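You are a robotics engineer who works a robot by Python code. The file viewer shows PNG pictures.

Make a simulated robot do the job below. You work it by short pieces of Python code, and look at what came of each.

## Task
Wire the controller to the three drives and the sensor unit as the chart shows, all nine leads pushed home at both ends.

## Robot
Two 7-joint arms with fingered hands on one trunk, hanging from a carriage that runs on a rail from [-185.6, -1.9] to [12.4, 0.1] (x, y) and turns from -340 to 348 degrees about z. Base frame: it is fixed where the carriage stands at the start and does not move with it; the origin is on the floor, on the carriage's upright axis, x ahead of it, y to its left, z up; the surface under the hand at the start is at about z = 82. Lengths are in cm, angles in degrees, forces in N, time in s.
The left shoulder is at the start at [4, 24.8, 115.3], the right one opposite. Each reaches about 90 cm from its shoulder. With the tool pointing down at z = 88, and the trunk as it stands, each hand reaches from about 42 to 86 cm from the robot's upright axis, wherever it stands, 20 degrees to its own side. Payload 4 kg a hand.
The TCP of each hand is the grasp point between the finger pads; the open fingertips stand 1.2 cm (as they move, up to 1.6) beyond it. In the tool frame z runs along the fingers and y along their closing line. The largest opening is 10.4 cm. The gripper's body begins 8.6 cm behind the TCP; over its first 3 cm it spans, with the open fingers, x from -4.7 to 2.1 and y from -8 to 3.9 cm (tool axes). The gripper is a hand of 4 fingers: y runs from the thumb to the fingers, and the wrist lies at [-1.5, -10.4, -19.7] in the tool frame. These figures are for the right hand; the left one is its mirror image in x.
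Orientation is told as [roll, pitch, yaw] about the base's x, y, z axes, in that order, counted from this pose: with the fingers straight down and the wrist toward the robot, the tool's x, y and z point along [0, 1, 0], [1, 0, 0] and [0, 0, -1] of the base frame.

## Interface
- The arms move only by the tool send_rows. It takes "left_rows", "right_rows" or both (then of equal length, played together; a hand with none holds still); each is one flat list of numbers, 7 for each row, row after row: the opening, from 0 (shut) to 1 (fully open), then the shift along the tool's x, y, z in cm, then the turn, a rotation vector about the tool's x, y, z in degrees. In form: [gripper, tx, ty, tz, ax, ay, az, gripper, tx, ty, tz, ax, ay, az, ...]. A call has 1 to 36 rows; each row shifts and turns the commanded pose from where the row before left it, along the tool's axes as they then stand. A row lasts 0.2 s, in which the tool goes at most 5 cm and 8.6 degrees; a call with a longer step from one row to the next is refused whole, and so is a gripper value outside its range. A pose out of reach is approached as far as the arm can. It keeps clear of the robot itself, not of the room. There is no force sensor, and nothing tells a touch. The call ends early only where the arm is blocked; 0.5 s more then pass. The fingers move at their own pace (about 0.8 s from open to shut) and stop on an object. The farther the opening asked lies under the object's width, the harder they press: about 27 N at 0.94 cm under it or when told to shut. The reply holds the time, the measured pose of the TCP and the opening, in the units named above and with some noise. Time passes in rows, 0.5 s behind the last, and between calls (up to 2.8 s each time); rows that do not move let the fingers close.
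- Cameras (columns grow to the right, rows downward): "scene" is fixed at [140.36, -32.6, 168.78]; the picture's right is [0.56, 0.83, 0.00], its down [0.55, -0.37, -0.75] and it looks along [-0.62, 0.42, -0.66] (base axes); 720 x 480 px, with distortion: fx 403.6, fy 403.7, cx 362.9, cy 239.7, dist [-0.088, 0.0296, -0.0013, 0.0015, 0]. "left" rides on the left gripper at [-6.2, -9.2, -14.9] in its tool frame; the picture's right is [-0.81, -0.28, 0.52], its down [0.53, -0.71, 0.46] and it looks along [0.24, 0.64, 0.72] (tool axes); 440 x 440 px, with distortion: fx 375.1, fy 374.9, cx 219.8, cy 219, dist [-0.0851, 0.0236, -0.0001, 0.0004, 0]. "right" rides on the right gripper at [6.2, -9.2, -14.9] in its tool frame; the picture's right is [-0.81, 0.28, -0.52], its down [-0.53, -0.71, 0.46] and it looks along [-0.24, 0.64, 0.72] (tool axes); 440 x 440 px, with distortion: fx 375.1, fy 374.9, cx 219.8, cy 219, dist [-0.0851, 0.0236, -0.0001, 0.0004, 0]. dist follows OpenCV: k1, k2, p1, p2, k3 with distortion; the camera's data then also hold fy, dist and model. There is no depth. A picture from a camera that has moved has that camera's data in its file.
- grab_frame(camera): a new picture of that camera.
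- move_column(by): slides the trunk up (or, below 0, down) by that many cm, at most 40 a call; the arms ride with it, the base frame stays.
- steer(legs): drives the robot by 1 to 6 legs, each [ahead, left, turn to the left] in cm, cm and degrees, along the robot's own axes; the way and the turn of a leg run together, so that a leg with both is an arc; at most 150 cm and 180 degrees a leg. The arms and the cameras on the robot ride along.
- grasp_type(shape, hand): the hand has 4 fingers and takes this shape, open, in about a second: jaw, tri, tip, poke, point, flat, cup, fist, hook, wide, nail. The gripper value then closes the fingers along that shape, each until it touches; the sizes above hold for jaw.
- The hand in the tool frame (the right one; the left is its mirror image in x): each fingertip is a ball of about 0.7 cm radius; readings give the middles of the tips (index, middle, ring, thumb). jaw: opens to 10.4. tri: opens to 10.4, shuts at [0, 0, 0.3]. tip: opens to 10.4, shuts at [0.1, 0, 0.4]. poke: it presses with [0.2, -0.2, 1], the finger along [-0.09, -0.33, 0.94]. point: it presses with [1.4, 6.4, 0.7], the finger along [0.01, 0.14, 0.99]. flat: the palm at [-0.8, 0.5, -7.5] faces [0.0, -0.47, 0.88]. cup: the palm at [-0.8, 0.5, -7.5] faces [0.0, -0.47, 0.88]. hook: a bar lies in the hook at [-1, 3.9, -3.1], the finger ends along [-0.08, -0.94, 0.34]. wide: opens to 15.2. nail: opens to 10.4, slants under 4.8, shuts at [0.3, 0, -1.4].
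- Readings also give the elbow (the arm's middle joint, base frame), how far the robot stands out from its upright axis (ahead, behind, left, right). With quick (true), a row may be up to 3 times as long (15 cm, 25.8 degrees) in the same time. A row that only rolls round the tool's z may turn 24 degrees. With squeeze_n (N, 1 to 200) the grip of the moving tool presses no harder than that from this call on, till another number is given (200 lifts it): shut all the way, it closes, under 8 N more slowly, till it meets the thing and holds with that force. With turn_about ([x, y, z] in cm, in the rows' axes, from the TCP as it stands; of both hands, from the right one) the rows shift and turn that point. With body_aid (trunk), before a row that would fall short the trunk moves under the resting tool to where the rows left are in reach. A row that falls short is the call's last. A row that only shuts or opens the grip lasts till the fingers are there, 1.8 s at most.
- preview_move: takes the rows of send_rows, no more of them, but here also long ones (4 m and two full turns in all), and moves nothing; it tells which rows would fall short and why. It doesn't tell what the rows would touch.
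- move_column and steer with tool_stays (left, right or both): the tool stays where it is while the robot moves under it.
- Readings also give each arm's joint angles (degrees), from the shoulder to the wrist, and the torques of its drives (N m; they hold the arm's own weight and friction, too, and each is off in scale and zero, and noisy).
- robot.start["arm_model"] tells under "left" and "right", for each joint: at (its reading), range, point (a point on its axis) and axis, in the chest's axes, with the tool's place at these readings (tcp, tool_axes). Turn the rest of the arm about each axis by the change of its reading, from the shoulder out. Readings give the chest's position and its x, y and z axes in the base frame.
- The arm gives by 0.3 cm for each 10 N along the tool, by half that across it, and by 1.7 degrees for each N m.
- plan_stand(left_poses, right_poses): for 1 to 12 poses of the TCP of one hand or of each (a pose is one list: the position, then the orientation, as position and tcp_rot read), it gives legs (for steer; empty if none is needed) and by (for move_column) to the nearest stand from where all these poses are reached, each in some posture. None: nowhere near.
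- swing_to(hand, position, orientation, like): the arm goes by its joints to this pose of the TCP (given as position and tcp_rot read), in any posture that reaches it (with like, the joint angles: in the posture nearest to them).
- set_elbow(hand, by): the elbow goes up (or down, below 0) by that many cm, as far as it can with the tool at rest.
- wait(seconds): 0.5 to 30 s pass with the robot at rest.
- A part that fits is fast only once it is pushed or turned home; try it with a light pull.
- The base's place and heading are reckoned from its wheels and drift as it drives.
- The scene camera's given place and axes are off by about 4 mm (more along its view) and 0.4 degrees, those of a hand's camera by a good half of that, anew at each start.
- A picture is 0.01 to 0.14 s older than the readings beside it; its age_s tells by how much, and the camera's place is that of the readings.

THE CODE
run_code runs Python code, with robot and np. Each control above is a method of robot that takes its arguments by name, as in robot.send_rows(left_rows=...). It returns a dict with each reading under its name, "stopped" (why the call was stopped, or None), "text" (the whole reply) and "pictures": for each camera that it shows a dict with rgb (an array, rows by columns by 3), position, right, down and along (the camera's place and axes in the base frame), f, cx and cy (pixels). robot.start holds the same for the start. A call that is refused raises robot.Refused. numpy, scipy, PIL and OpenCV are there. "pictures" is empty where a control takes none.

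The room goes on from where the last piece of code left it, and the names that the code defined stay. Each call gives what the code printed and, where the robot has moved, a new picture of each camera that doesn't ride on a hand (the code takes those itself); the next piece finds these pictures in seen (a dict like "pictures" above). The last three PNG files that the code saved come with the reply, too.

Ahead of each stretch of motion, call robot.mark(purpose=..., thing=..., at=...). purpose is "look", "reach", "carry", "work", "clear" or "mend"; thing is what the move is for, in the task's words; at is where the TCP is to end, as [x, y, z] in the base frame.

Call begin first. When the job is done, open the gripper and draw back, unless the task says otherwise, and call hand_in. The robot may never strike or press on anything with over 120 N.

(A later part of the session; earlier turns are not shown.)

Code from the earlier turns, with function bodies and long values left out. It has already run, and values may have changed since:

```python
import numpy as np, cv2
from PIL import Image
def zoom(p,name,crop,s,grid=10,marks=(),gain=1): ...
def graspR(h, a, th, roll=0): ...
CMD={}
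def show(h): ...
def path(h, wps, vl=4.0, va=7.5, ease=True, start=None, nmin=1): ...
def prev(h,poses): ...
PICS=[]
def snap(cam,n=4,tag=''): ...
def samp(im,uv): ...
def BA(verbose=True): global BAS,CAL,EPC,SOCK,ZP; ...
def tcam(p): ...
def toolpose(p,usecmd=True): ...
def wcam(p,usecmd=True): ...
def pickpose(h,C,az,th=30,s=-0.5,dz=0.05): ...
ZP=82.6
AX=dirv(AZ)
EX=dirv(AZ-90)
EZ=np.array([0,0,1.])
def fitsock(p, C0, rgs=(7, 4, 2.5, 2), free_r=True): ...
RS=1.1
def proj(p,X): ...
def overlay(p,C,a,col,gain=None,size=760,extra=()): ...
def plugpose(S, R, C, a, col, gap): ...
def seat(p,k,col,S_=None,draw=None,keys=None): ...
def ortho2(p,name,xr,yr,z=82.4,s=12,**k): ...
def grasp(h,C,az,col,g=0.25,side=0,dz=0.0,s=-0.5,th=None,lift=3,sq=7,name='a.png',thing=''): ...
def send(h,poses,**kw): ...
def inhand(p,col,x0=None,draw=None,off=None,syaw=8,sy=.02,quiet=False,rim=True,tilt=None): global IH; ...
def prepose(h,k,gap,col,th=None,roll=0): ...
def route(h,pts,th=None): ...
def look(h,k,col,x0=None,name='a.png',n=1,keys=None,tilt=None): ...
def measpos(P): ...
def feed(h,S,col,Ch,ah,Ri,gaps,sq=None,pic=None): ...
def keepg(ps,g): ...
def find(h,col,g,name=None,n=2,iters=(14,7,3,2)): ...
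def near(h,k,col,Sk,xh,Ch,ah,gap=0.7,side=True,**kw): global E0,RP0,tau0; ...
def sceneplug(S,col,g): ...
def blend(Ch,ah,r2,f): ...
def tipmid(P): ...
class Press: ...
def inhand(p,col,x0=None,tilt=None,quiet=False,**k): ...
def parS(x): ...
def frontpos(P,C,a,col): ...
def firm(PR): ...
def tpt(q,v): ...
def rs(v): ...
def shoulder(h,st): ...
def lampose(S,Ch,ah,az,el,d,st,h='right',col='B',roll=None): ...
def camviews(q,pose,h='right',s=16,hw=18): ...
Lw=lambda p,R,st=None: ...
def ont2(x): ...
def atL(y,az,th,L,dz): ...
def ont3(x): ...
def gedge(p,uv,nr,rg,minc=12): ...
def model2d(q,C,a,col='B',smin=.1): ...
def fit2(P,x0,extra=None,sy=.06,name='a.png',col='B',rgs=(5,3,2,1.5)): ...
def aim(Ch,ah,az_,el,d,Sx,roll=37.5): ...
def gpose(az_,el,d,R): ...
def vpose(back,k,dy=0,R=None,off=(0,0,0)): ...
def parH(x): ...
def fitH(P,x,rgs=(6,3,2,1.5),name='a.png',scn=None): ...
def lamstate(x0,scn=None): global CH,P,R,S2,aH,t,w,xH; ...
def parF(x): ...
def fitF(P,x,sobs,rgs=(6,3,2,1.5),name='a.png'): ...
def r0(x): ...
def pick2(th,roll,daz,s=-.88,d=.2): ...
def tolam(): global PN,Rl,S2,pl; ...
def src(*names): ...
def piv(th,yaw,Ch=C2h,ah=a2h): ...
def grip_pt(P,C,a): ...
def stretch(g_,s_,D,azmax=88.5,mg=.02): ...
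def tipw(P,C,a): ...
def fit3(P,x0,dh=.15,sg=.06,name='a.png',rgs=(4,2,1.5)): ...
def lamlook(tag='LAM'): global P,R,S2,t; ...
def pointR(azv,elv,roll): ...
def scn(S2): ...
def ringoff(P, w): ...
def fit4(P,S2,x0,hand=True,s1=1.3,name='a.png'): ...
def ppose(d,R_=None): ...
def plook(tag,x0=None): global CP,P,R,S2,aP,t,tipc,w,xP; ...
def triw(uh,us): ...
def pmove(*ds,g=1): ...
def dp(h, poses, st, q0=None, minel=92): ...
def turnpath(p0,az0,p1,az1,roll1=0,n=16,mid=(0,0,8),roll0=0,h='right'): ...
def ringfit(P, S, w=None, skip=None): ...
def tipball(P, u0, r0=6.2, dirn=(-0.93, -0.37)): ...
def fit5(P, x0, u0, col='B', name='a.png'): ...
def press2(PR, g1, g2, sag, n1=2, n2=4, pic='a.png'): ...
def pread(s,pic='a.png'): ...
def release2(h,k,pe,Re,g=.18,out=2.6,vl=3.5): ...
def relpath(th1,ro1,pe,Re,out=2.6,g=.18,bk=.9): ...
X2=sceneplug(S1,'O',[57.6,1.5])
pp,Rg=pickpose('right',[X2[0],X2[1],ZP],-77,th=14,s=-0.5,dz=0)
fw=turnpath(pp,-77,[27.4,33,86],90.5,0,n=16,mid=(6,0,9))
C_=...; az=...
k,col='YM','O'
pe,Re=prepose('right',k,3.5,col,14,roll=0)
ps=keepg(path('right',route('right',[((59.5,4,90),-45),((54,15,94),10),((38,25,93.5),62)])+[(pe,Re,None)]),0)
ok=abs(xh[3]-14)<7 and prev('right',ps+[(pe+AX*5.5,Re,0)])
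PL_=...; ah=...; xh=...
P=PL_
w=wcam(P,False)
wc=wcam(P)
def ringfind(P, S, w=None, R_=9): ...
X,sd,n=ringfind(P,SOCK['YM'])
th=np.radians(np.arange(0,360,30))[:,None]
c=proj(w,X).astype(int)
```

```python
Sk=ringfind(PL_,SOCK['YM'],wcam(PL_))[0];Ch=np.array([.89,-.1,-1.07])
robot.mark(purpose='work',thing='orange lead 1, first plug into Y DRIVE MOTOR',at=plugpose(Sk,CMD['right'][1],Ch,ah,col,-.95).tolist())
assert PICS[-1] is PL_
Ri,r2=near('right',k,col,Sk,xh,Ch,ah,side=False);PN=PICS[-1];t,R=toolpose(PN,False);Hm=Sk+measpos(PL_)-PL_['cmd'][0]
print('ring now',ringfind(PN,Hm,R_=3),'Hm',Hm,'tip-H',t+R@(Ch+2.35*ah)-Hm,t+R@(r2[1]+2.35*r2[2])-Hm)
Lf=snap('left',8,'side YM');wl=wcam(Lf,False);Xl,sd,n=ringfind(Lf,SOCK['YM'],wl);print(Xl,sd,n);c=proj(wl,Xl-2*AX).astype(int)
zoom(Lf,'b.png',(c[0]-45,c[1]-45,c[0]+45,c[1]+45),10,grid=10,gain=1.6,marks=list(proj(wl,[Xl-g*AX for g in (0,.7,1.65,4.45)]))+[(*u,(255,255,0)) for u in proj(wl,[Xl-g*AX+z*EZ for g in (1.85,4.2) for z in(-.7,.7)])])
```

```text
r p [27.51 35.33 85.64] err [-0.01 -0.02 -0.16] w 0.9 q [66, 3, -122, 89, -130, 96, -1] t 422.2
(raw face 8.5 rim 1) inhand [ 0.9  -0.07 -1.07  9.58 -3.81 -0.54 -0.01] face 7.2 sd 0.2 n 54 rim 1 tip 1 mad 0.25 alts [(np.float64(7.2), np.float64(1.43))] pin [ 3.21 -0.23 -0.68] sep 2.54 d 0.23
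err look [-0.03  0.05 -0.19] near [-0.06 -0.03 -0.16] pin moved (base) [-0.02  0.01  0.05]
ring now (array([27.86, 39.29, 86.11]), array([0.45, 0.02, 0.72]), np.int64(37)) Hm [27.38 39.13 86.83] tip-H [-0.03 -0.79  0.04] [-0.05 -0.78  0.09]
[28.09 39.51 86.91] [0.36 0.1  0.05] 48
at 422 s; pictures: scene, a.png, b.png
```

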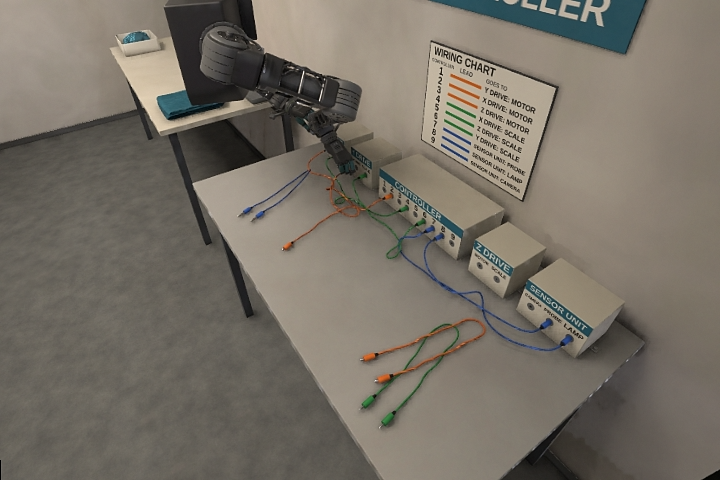

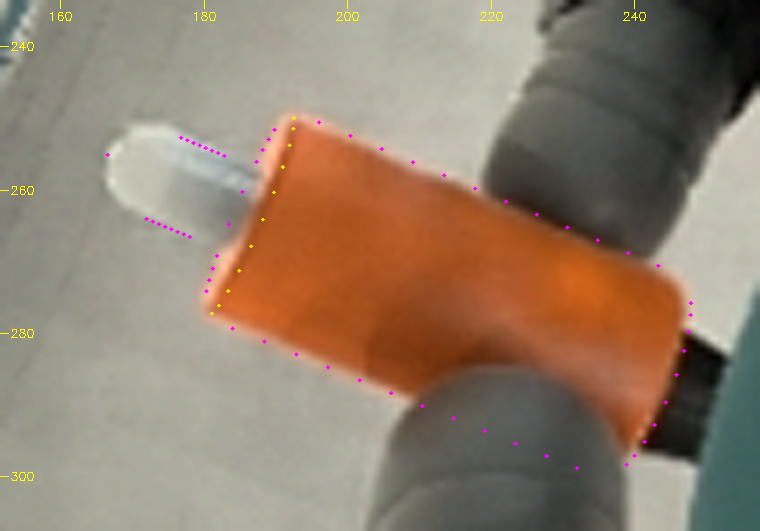

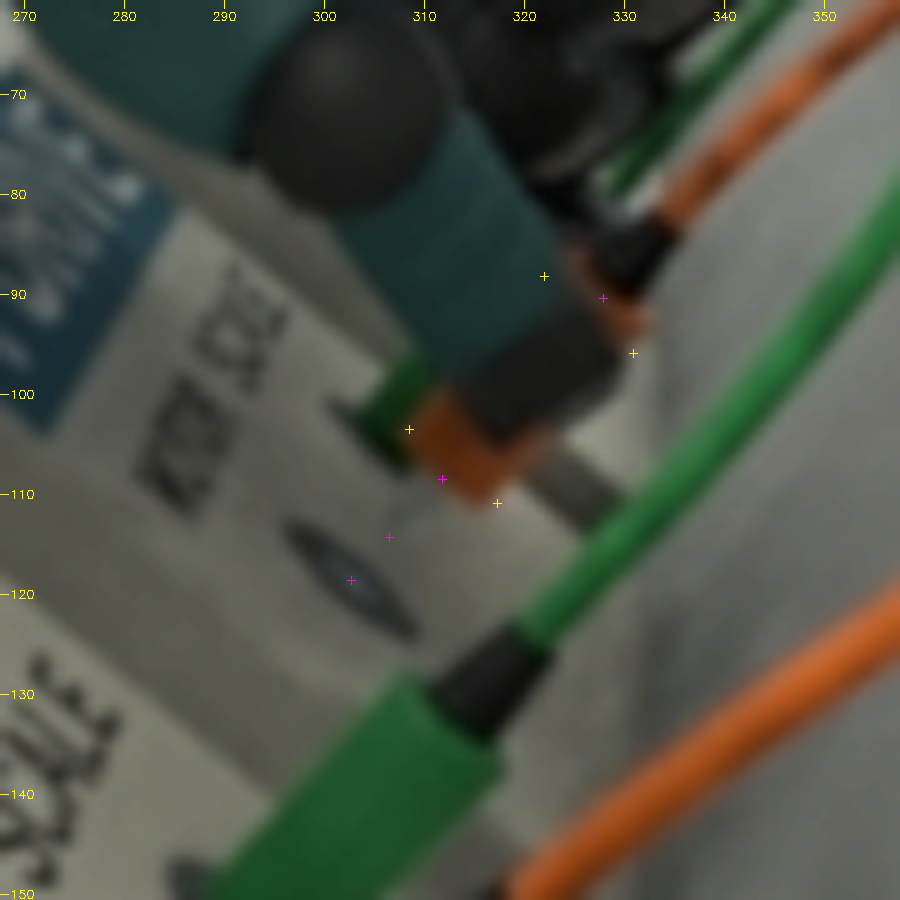

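```python
Ch,ah=blend(Ch,ah,r2,.5);o0=np.array([.03,0,-.04])
d,F=feed('right',Sk+o0,col,Ch,ah,Ri,(0.35,0.0,-0.3,-0.5))
if d>.3:
    PR=Press('right',col,Sk,Ch,ah,Ri,PL_,-.5,zt=.4);PR.o=o0;PR.e=PR.lat(PICS[-1]);print(PR.e)
    PR.go(-(.95+1.05),np.array([-.1,0,.24])-PR.e,n=3,sq=200)
```

```text
r p [27.57 36.47 85.36] err [ 0.02 -0.08 -0.37] w 0.91 q [66, 2, -121, 87, -130, 95, -2] t 423.4
force [ 0.  -2.4 -0.1] cmd depth 0.50 lag -0.04 shift -0.12 -> depth 0.34 of 0.95
[ 0.07  0.   -0.31]
r p [27.41 37.12 85.93] err [ 0.05 -0.93 -0.35] w 0.71 q [67, 1, -121, 86, -129, 95, -4] t 424.5
force [  2.8 -16.5  -2.6] cmd 2.00 lag -0.92 sh -0.38 -> depth 0.70 of 0.95 lateral [-0.05  0.    0.24] sep 2.13
at 424 s; pictures: scene, a.png
```

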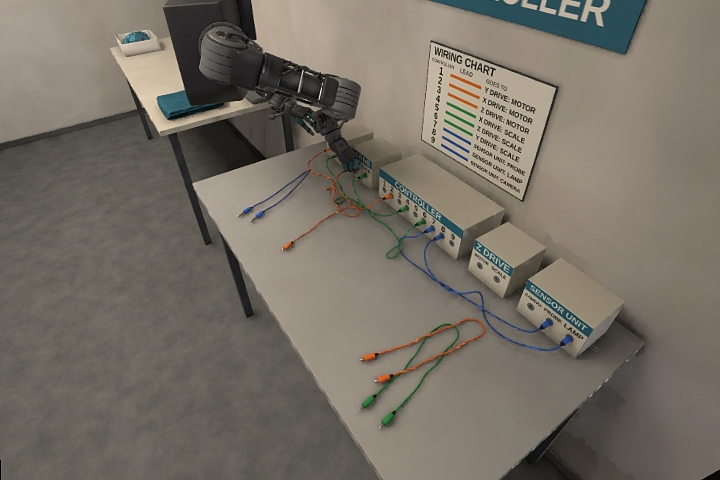

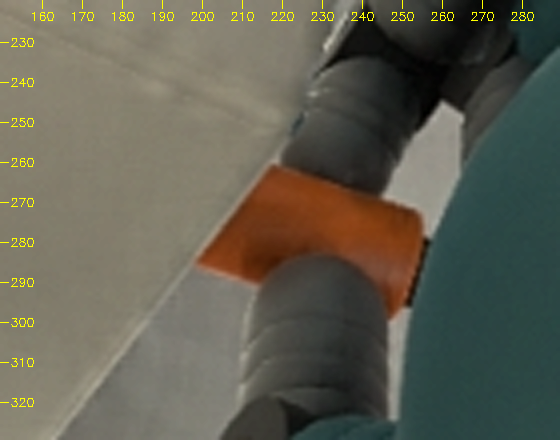

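```python
def sidepic(S,name='b.png',hw=32,s=14):
    Lf=snap('left',8,'side');wl=wcam(Lf,False);c=proj(wl,S-2*AX).astype(int)
    return zoom(Lf,name,(c[0]-hw,c[1]-hw,c[0]+hw,c[1]+hw),s,grid=10,gain=1.7,marks=list(proj(wl,[S-g*AX for g in (0,2.8)]))+[(*u,(255,255,0)) for u in proj(wl,[S-g*AX+z*EZ for g in (0,2.8) for z in(-.7,.7)])])
sidepic(Xl);print(tipmid(PICS[-2])-Hm,PICS[-2]['tips'][[0,3]].ravel())
```

```text
[-0.03 -2.12  0.64] [ 0.32  0.9  -1.43 -0.01 -1.23 -1.69]
at 424 s; pictures: b.png
```

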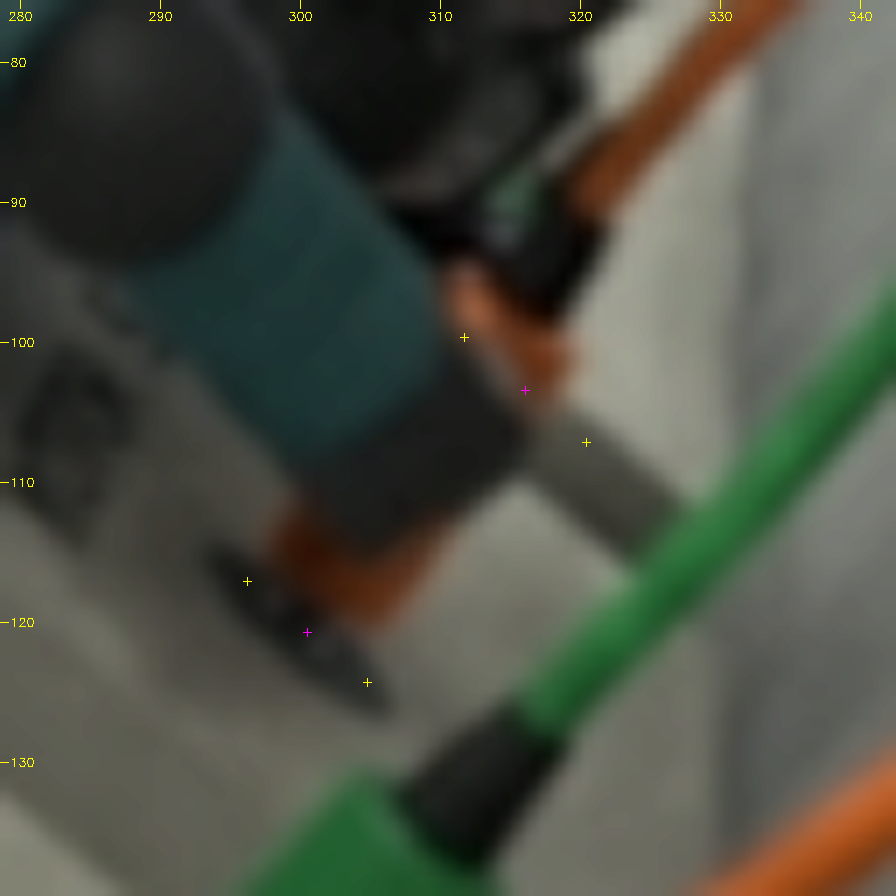

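```python
PR.go(-2.15,np.array([.03,0,-.4]),n=2);sidepic(Xl)
```

```text
r p [27.47 37.48 85.6 ] err [ 0.08 -0.72 -0.28] w 0.71 q [67, 1, -121, 85, -129, 95, -4] t 425.3
force [  2.2 -13.1   0.3] cmd 2.15 lag -0.76 sh -0.40 -> depth 0.99 of 0.95 lateral [ 0.    0.   -0.05] sep 2.11
at 425 s; pictures: scene, a.png, b.png
```

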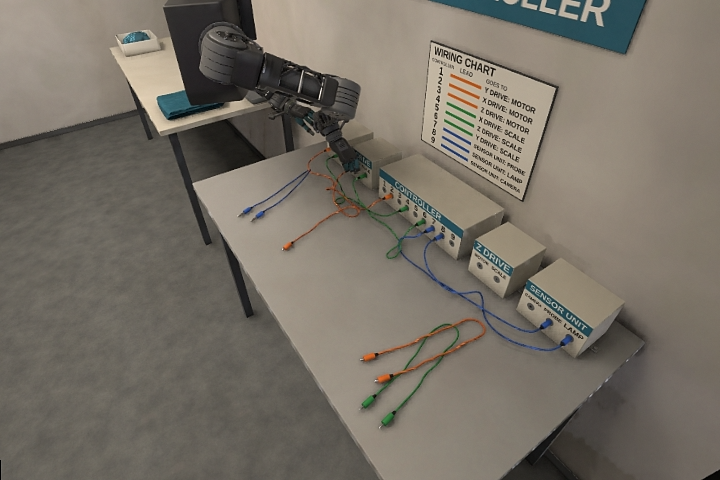

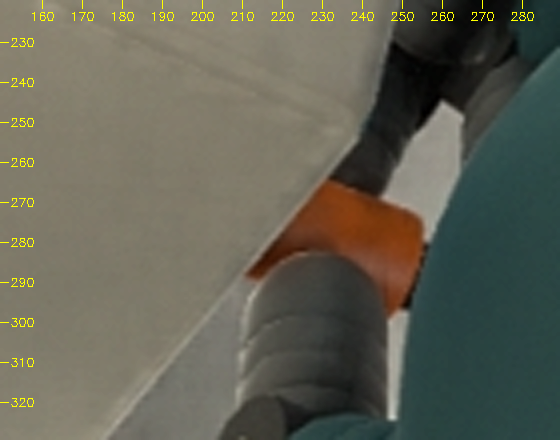

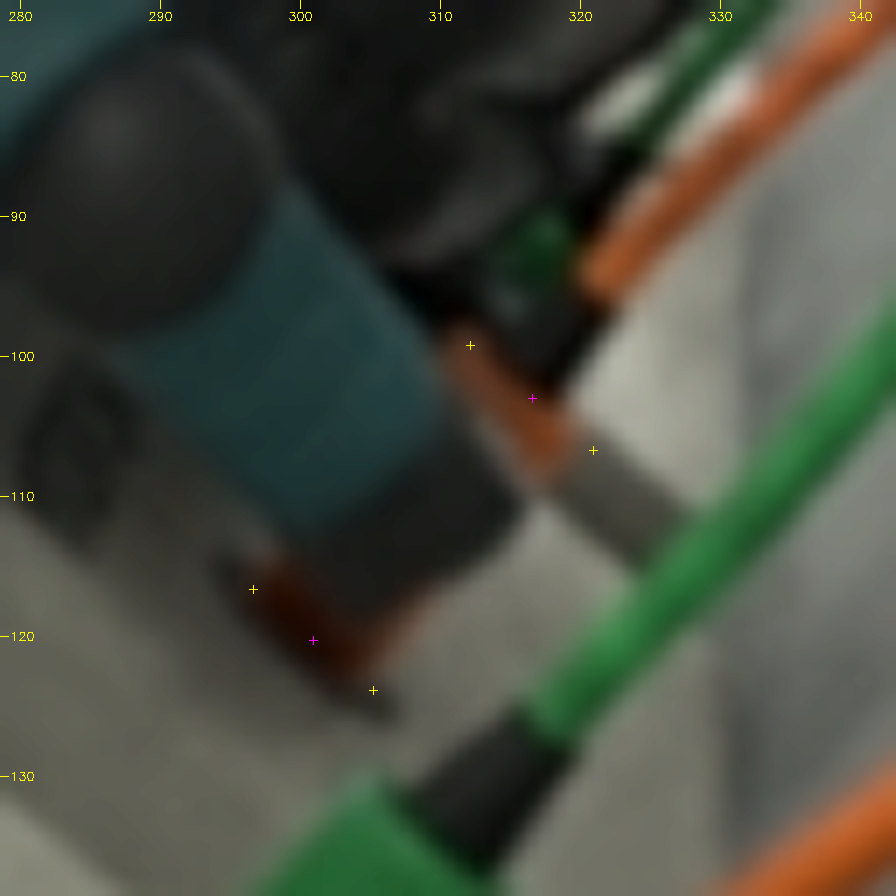

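```python
PR.e=np.array([0,0,.03]);PR.more(0.3,0.25,n=1,pic=None);d1=PR.d;PR.pull(pic=None);print(d1,PR.d)
A=sidepic(Xl,None,s=9)
if PR.d>d1-.15:
    release2('right',k,CMD['right'][0]+[0,-6,5.5],graspR('right',AX,20),g=.17)
    P=snap('right',3,'YM done');B=sidepic(Xl,None,s=9);w=wcam(P,False);c=proj(w,Hm-1.5*AX).astype(int)
    Cc=zoom(P,None,(max(0,c[0]-48),c[1]-48,max(0,c[0]-48)+96,c[1]+48),6,grid=20,gain=1.3,marks=proj(w,[Hm,Hm-2.8*AX]))
    Image.fromarray(np.hstack([A,B,Cc])).save('a.png');seat(P,k,col,{k:Hm-(measpos(P)-P['cmd'][0])})
    S2=snap('scene',8,'after YM');ortho2(S2,'b.png',(0,90),(-15,42),s=12)
```

```text
r p [27.49 37.62 85.52] err [ 0.13 -0.88 -0.4 ] w 0.71 q [67, 1, -121, 84, -129, 95, -4] t 426.0
force [  2.4 -15.7   0.5] cmd 2.45 lag -0.89 sh -0.50 -> depth 1.06 of 0.95 lateral [ 0.   0.  -0.1] sep 2.00
r p [27.42 37.44 85.7 ] err [-0.08  0.53  0.06] w 0.64 q [67, 2, -121, 86, -130, 95, -3] t 426.9
force [-1.1  4.5 -1.6] cmd 0.86 lag 0.47 sh -0.28 -> depth 1.05 of 0.95 lateral [ 0.03  0.   -0.07] sep 2.19
1.0638791176184088 1.0492448006123978
preview: 7 every row is in reach
r p [27.57 31.07 91.04] err [ 0.07  0.16 -0.1 ] w 1.73 q [70, 7, -124, 109, -136, 104, 13] t 428.8
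seat YM gap -0.14 [3.86 4.6  0.02 0.07] n 44 mad 0.18 mean 0.02
at 429 s; pictures: scene, a.png, b.png
```

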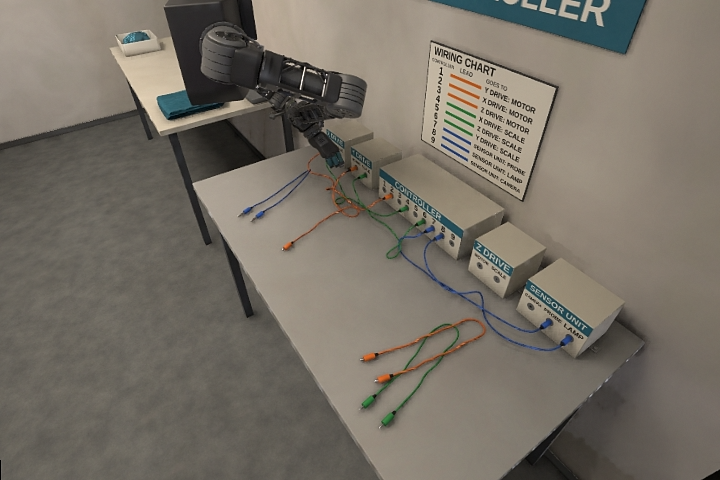

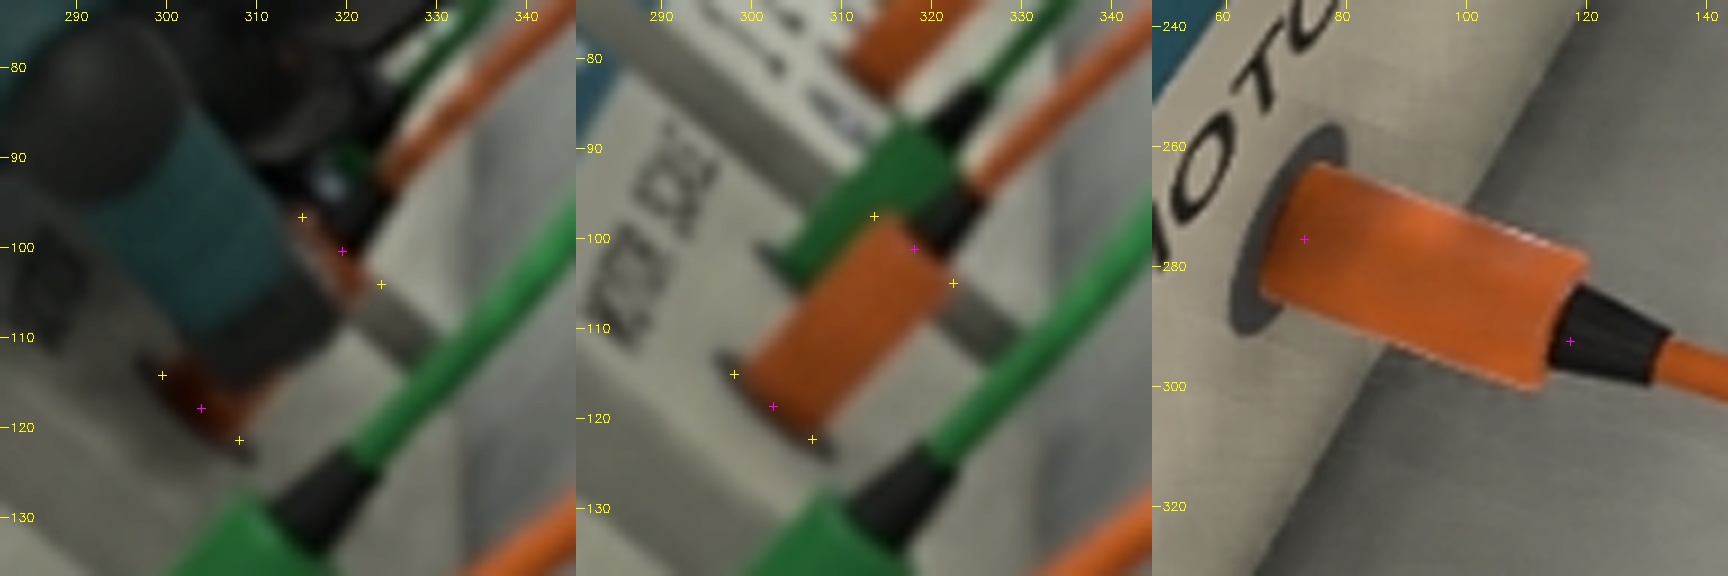

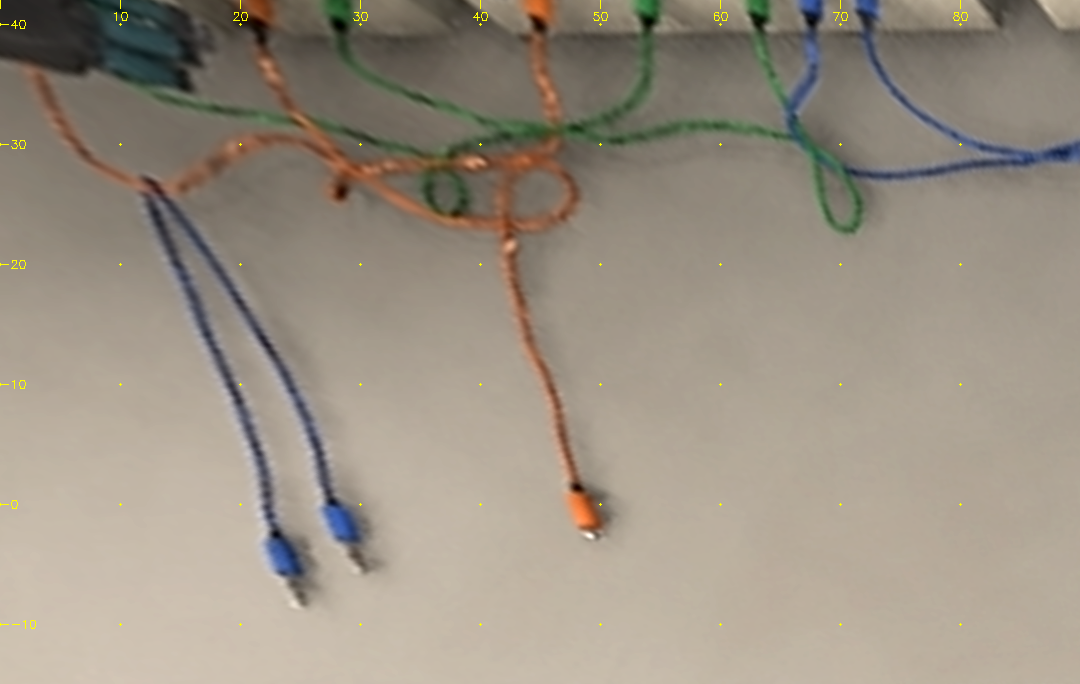

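```python
X=sceneplug(S2,'O',[48.7,-.3]);az1=-66
pp,Rg=pickpose('right',[X[0],X[1],ZP],az1,th=14,s=-0.5,dz=0)
ps=keepg(path('right',route('right',[((36,24,94),60),((48,13,94),10),((50,3,90),-40)])+[(pp+[0,0,3],Rg,None)]),.23)
fw=turnpath(pp,az1,[45.4,33,86],90.5,0,n=10,mid=(6,0,9))
ok=prev('right',ps[::2]+[(pp,Rg,.23)]+[(p,R,0) for p,R in fw]+[(fw[-1][0]+[0,5.5,0],fw[-1][1],0)])
if ok:
    robot.mark(purpose='reach',thing='orange lead 1, second plug',at=pp.tolist())
    send('right',ps);show('right');C_,az,n=find('right','O',[X[0],X[1],az1],'b.png')
```

```text
scene [48.69 -0.6  82.56]
preview: 23 every row is in reach
r p [48.37 -0.21 84.01] err [-0.11  0.09 -0.14] w 2.31 q [55, 75, -118, 113, -86, 55, 77] t 434.1
right p [48.37 -0.21 84.01] rot [14.1, 0.1, -155.7] w 2.31 q [55.1, 75.1, -118.3, 113.1, -85.5, 54.7, 77.2] elbow [68.12, -7.73, 130.79] t 434.1
plug [ 48.67  -0.75 -70.57] n 37 mad 0.09 mean -0.03
at 434 s; pictures: scene, b.png
```

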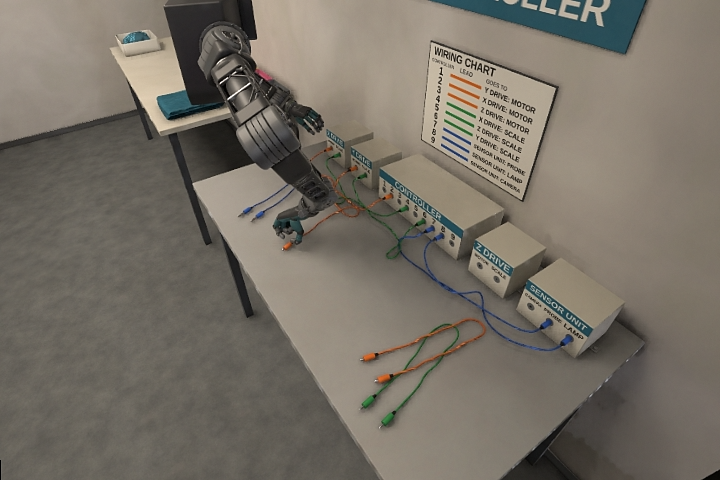

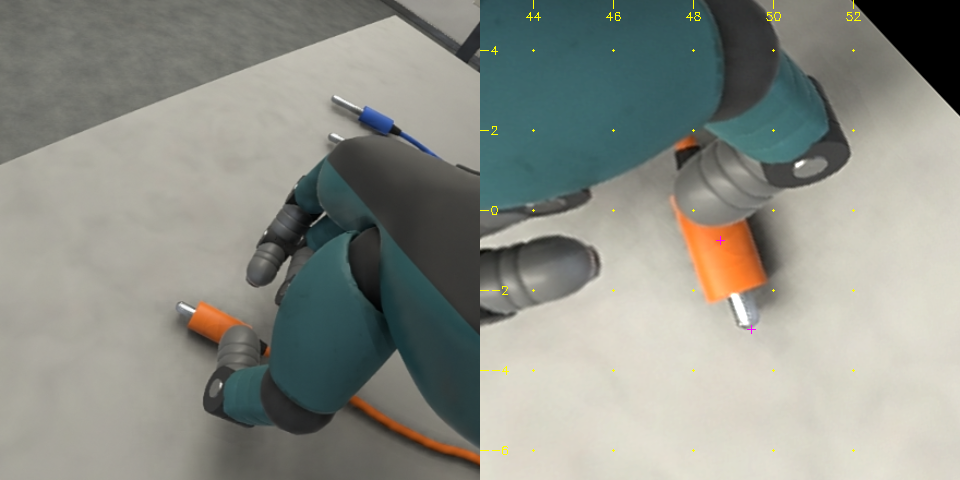

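```python
xh,Ch,ah=grasp('right',C_,az,'O',g=0.23,dz=-0.03,s=-.65,thing='orange lead 1, second plug to CONTROLLER 1')
k,col='C1','O'
pe,Re=prepose('right',k,3.5,col,14,roll=-6);pe=pe+[0,-.2,.1]
ps=keepg(path('right',route('right',[((51.5,2,90),-40),((53,13,94),10),((49,25,93),62)])+[(pe,Re,None)]),0)
ok=abs(xh[3]-14)<7 and prev('right',ps+[(pe+AX*5.5,Re,0)])
if ok:
    robot.mark(purpose='carry',thing='orange lead 1, second plug to CONTROLLER 1',at=pe.tolist())
    send('right',ps,squeeze_n=10);show('right')
    PL_=P=snap('right',4,'before C1');xh,Ch,ah=inhand(P,col,xh);w=wcam(P,False)
    Hm,sd,n=ringfind(P,SOCK[k]+[0,-.2,.08]);Sk=Hm-(measpos(P)-P['cmd'][0]);print(Hm,sd,n,Hm-SOCK[k],measpos(P)-P['cmd'][0],'C3',ringfind(P,SOCK['C3']+[0,-.2,.08])[0]-SOCK['C3'])
    A=zoom(P,None,(40,100,306,366),2,grid=40,gain=1.2,marks=proj(w,[Hm-g*AX for g in range(8)]))
    Image.fromarray(np.hstack([A,cv2.resize(overlay(tcam(P),*IH['app'],col),(760,532))])).save('b.png')
```

```text
r p [48.35 -0.1  81.33] err [-0.09  0.18  0.21] w 2.41 q [52, 72, -118, 108, -82, 50, 76] t 435.2
down [ 0.17  1.98 -1.4   0.24 -1.94 -1.65] [ 5.34  5.63  2.72  1.54 -0.02 -0.38 -0.14]
r p [48.35  0.03 81.32] err [-0.09  0.31  0.2 ] w 1.36 q [52, 72, -118, 108, -82, 50, 76] t 435.9
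r p [48.36 -0.18 84.03] err [-0.08  0.1  -0.09] w 0.88 q [54, 76, -117, 113, -83, 53, 78] t 437.4
(raw face -3.0 rim 0) inhand [ 0.92 -0.08 -0.98 18.04  1.44 -0.27 -0.1 ] face -3.0 sd 0.2 n 55 rim 0 tip 1 mad 0.12 alts [(np.float64(-3.0), np.float64(0.68))] pin [ 3.16 -0.02 -0.25] sep 2.50 d 0.20
preview: 24 every row is in reach
r p [45.52 33.25 86.07] err [-0.04  0.15  0.07] w 0.83 q [75, 24, -133, 103, -142, 89, -2] t 442.5
right p [45.52 33.25 86.07] rot [14.0, -6.1, 0.6] w 0.83 q [75.1, 23.7, -133.2, 103.0, -142.1, 89.4, -1.7] elbow [57.38, 18.93, 127.99] t 442.5
(raw face 4.6 rim 1) inhand [ 0.94 -0.04 -0.98 13.04 -2.67 -0.49  0.1 ] face 3.4 sd 0.2 n 50 rim 1 tip 1 mad 0.24 alts [(np.float64(3.4), np.float64(1.05))] pin [ 3.23 -0.15 -0.45] sep 2.32 d 0.29
[45.36 39.38 86.88] [0.03 0.01 0.04] 48 [-0.04 -0.2   0.12] [-0.03  0.11 -0.06] C3 [-0.02 -0.17  0.07]
at 443 s; pictures: scene, a.png, b.png
```

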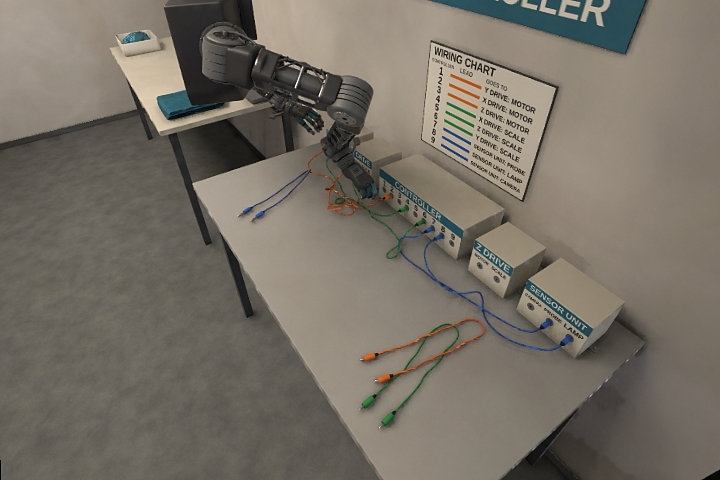

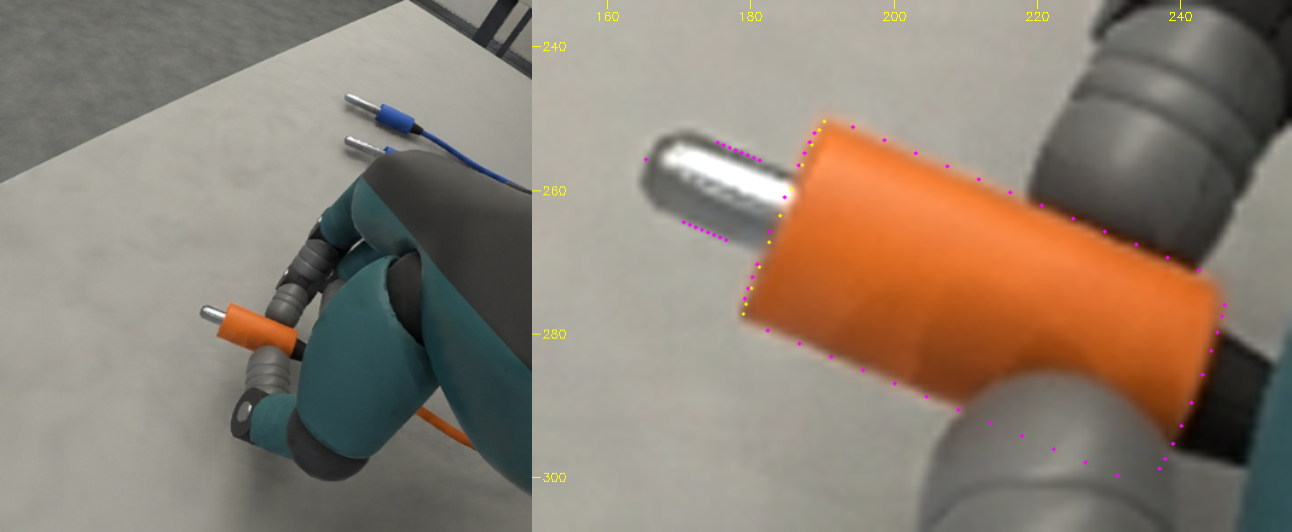

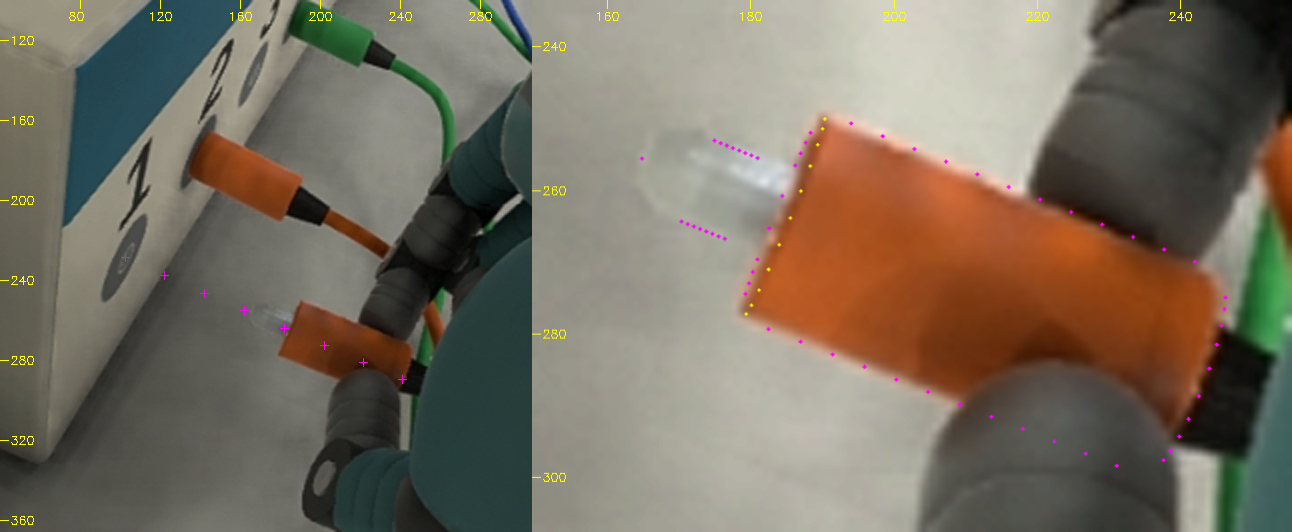

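```python
robot.mark(purpose='work',thing='orange lead 1, second plug into CONTROLLER 1',at=plugpose(Sk,CMD['right'][1],Ch,ah,col,-.95).tolist())
Ri,r2=near('right',k,col,Sk,xh,Ch,ah,side=False);PN=PICS[-1];t,R=toolpose(PN,False)
print('tip-H',t+R@(Ch+2.35*ah)-Hm,t+R@(r2[1]+2.35*r2[2])-Hm)
Lf=snap('left',8,'side C1');wl=wcam(Lf,False);Xl,sd,n=ringfind(Lf,SOCK[k]+[0,-.1,.1],wl,R_=4);print(Xl,sd,n);c=proj(wl,Xl-2*AX).astype(int)
zoom(Lf,'b.png',(c[0]-30,c[1]-30,c[0]+30,c[1]+30),14,grid=10,gain=1.6,marks=list(proj(wl,[Xl-g*AX for g in (0,.7,1.65,4.45)]))+[(*u,(255,255,0)) for u in proj(wl,[Xl-g*AX+z*EZ for g in (1.85,4.2) for z in(-.7,.7)])])
zoom(PN,'c.png',(120,160,300,320),5,grid=20,gain=1.3)
```

```text
r p [45.59 35.72 85.62] err [ 0.04  0.2  -0.16] w 0.83 q [74, 22, -131, 97, -139, 88, -4] t 443.6
(raw face 4.4 rim 1) inhand [ 0.94 -0.04 -0.95 13.03 -2.24 -0.51 -0.21] face 3.2 sd 0.2 n 47 rim 1 tip 1 mad 0.29 alts [(np.float64(3.2), np.float64(1.38))] pin [ 3.23 -0.13 -0.42] sep 2.32 d 0.32
err look [-0.03  0.11 -0.06] near [-0.05  0.16 -0.15] pin moved (base) [ 0.03  0.   -0.03]
tip-H [-0.01 -0.66 -0.09] [ 0.01 -0.65 -0.11]
[48.87 39.4  87.08] [1.41 0.26 0.13] 35
at 444 s; pictures: scene, a.png, b.png, c.png
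```

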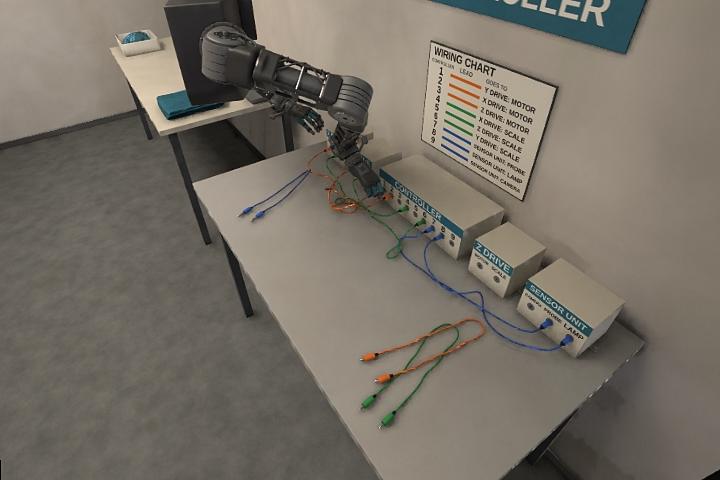

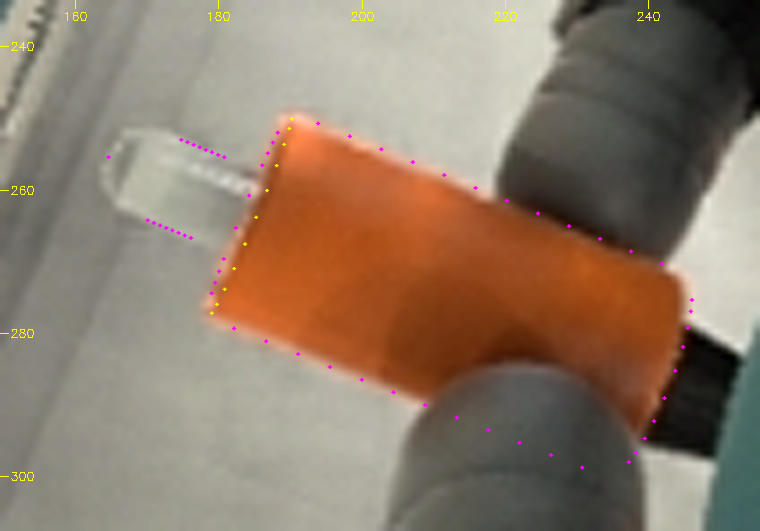

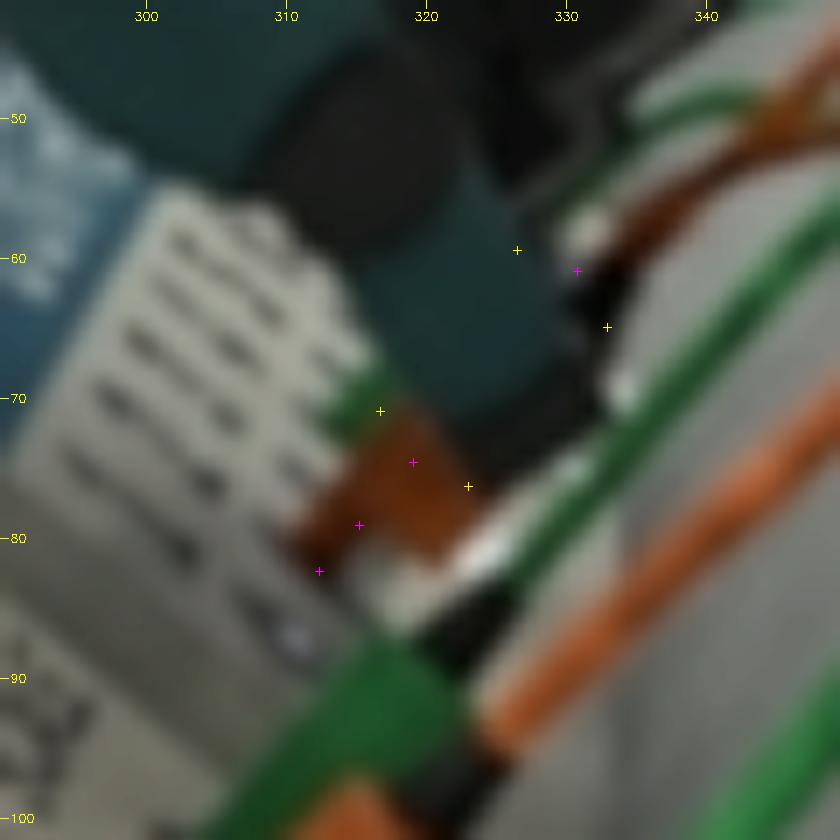

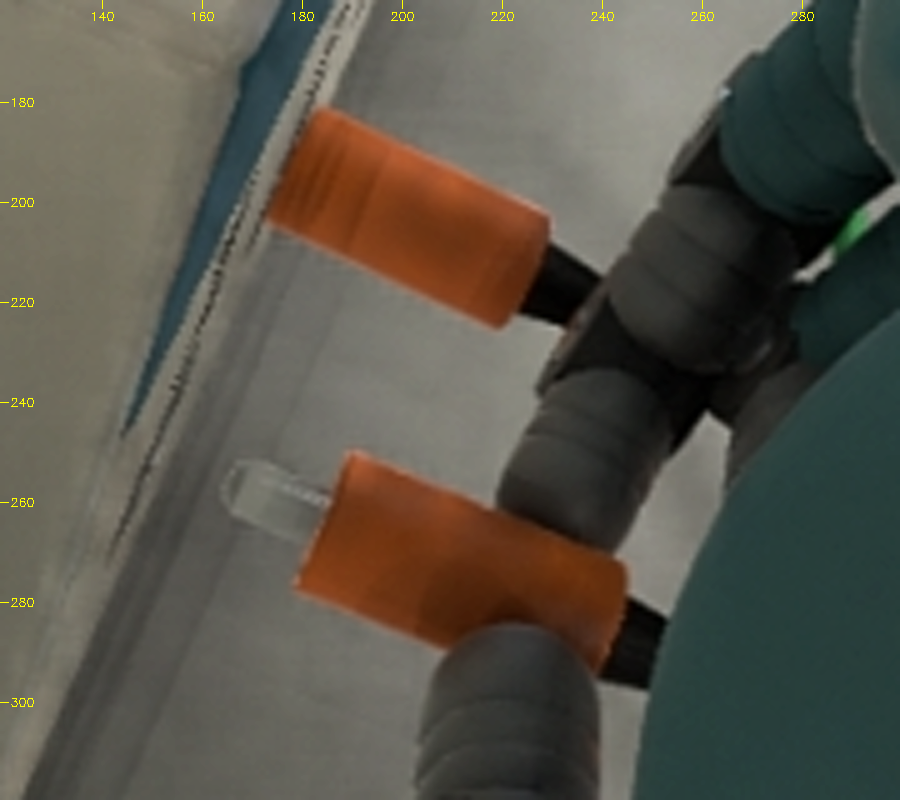

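```python
Ch,ah=blend(Ch,ah,r2,.5);o0=np.array([0,0,.12])
d,F=feed('right',Sk+o0,col,Ch,ah,Ri,(0.35,0.0,-0.3,-0.5))
if d>.28:
    PR=Press('right',col,Sk,Ch,ah,Ri,PL_,-.5,zt=.38);PR.o=o0;PR.e=PR.lat(PICS[-1]);print(PR.e)
    PR.go(-(.95+1.15),np.array([-.08,0,.15])-.3*PR.e,n=3,sq=200)
Lf=snap('left',8,'side C1');zoom(Lf,'b.png',(292,45,345,98),16,grid=10,gain=1.6)
```

```text
r p [45.55 36.69 85.7 ] err [ 0.02 -0.03 -0.21] w 0.84 q [74, 21, -130, 96, -138, 88, -5] t 444.8
force [ 0.6 -3.7  0.1] cmd depth 0.50 lag -0.19 shift -0.09 -> depth 0.22 of 0.95
at 445 s; pictures: scene, b.png
```

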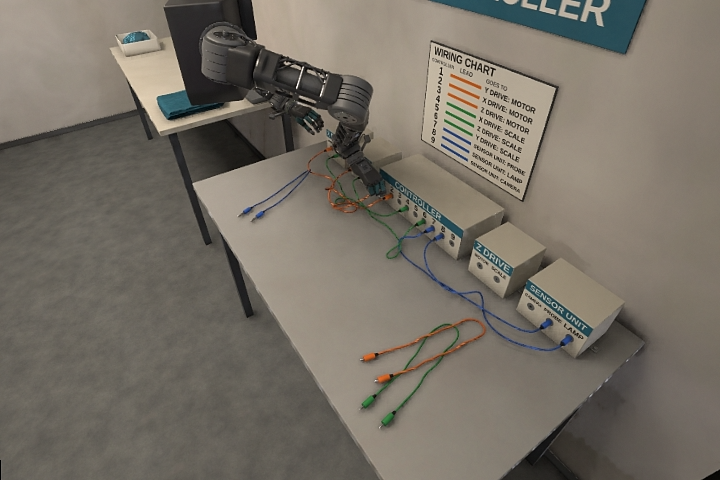

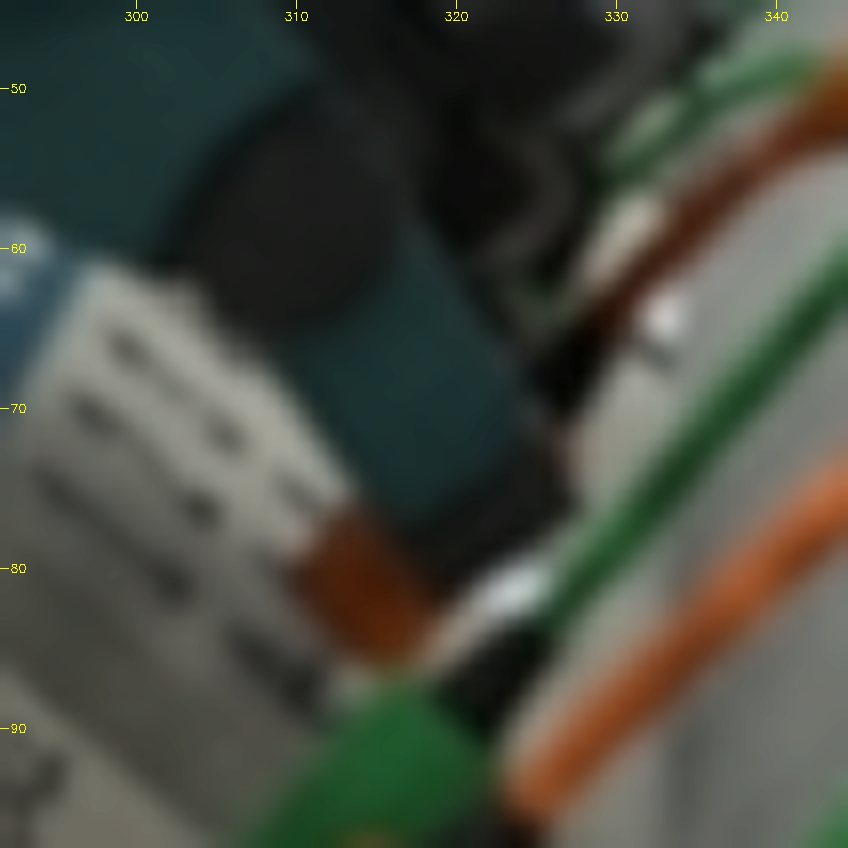

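```python
Lf=snap('left',24,'side C1');wl=wcam(Lf,False);S_=SOCK[k]+[0,-.1,.1];u0=proj(wl,S_);print(u0)
Lp=[Q for Q in PICS if Q['cam']=='left' and Q['tag']=='side'][-1]
def ringpx(L,u,S):
    w=wcam(L,False);th=np.radians(np.arange(0,360,15))[:,None];g=L['rgb'].astype(float).sum(2,keepdims=True).repeat(3,2);best=(1e9,)
    U=np.vstack([proj(w,S+r*(np.cos(th)*EX+np.sin(th)*EZ)) for r in (.7,.95)])-proj(w,S);Uo=proj(w,S+1.5*(np.cos(th)*EX+np.sin(th)*EZ))-proj(w,S)
    for du in np.arange(-2,2.01,.1):
        for dv in np.arange(-2,2.01,.1):
            s=samp(g,U+u+[du,dv])[:,0].mean()
            if s<best[0]: best=(s,np.array(u)+[du,dv])
    return best[1]
ur=ringpx(Lp,[309.5,86.3],S_);print(ur,ringpx(Lf,[309.5,86.3],S_));oo=ur-u0
mk=lambda g:[(*(u+oo),(255,255,0)) for u in proj(wl,[S_-g*AX+z*EZ for z in(-.7,0,.7)])]
A=zoom(Lf,None,(300,70,325,95),28,grid=5,gain=2.4,marks=[ur]+mk(.7));B=zoom(Lp,None,(300,70,325,95),28,grid=5,gain=2.0,marks=[ur]+[u+oo for u in proj(wl,[S_+[4.32,.04,z] for z in(-.7,.7)])])
Image.fromarray(np.hstack([A,B])).save('b.png')
P=snap('right',4,'feed');zoom(P,'c.png',(140,200,290,320),6,grid=20,gain=1.3);r3=inhand(P,col,xh,tilt=3.3);t,R=toolpose(P,False);print(t+R@(r3[1]+2.35*r3[2])-Hm,t-P['cmd'][0])
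```

```text
[311.21  88.17]
[311.5  88.3] [311.1  88.3]
inhand [ 0.84 -0.03 -0.98 13.75 -3.01 -0.68 -0.27] face 3.3 sd 0.2 n 53 rim 1 tip 0 mad 0.22 alts [(np.float64(3.3), np.float64(1.49))] pin [ 3.12 -0.16 -0.43] sep 2.31 d 0.32
[-0.01  0.23 -0.03] [-0.02 -0.06 -0.17]
at 445 s; pictures: b.png, c.png
```

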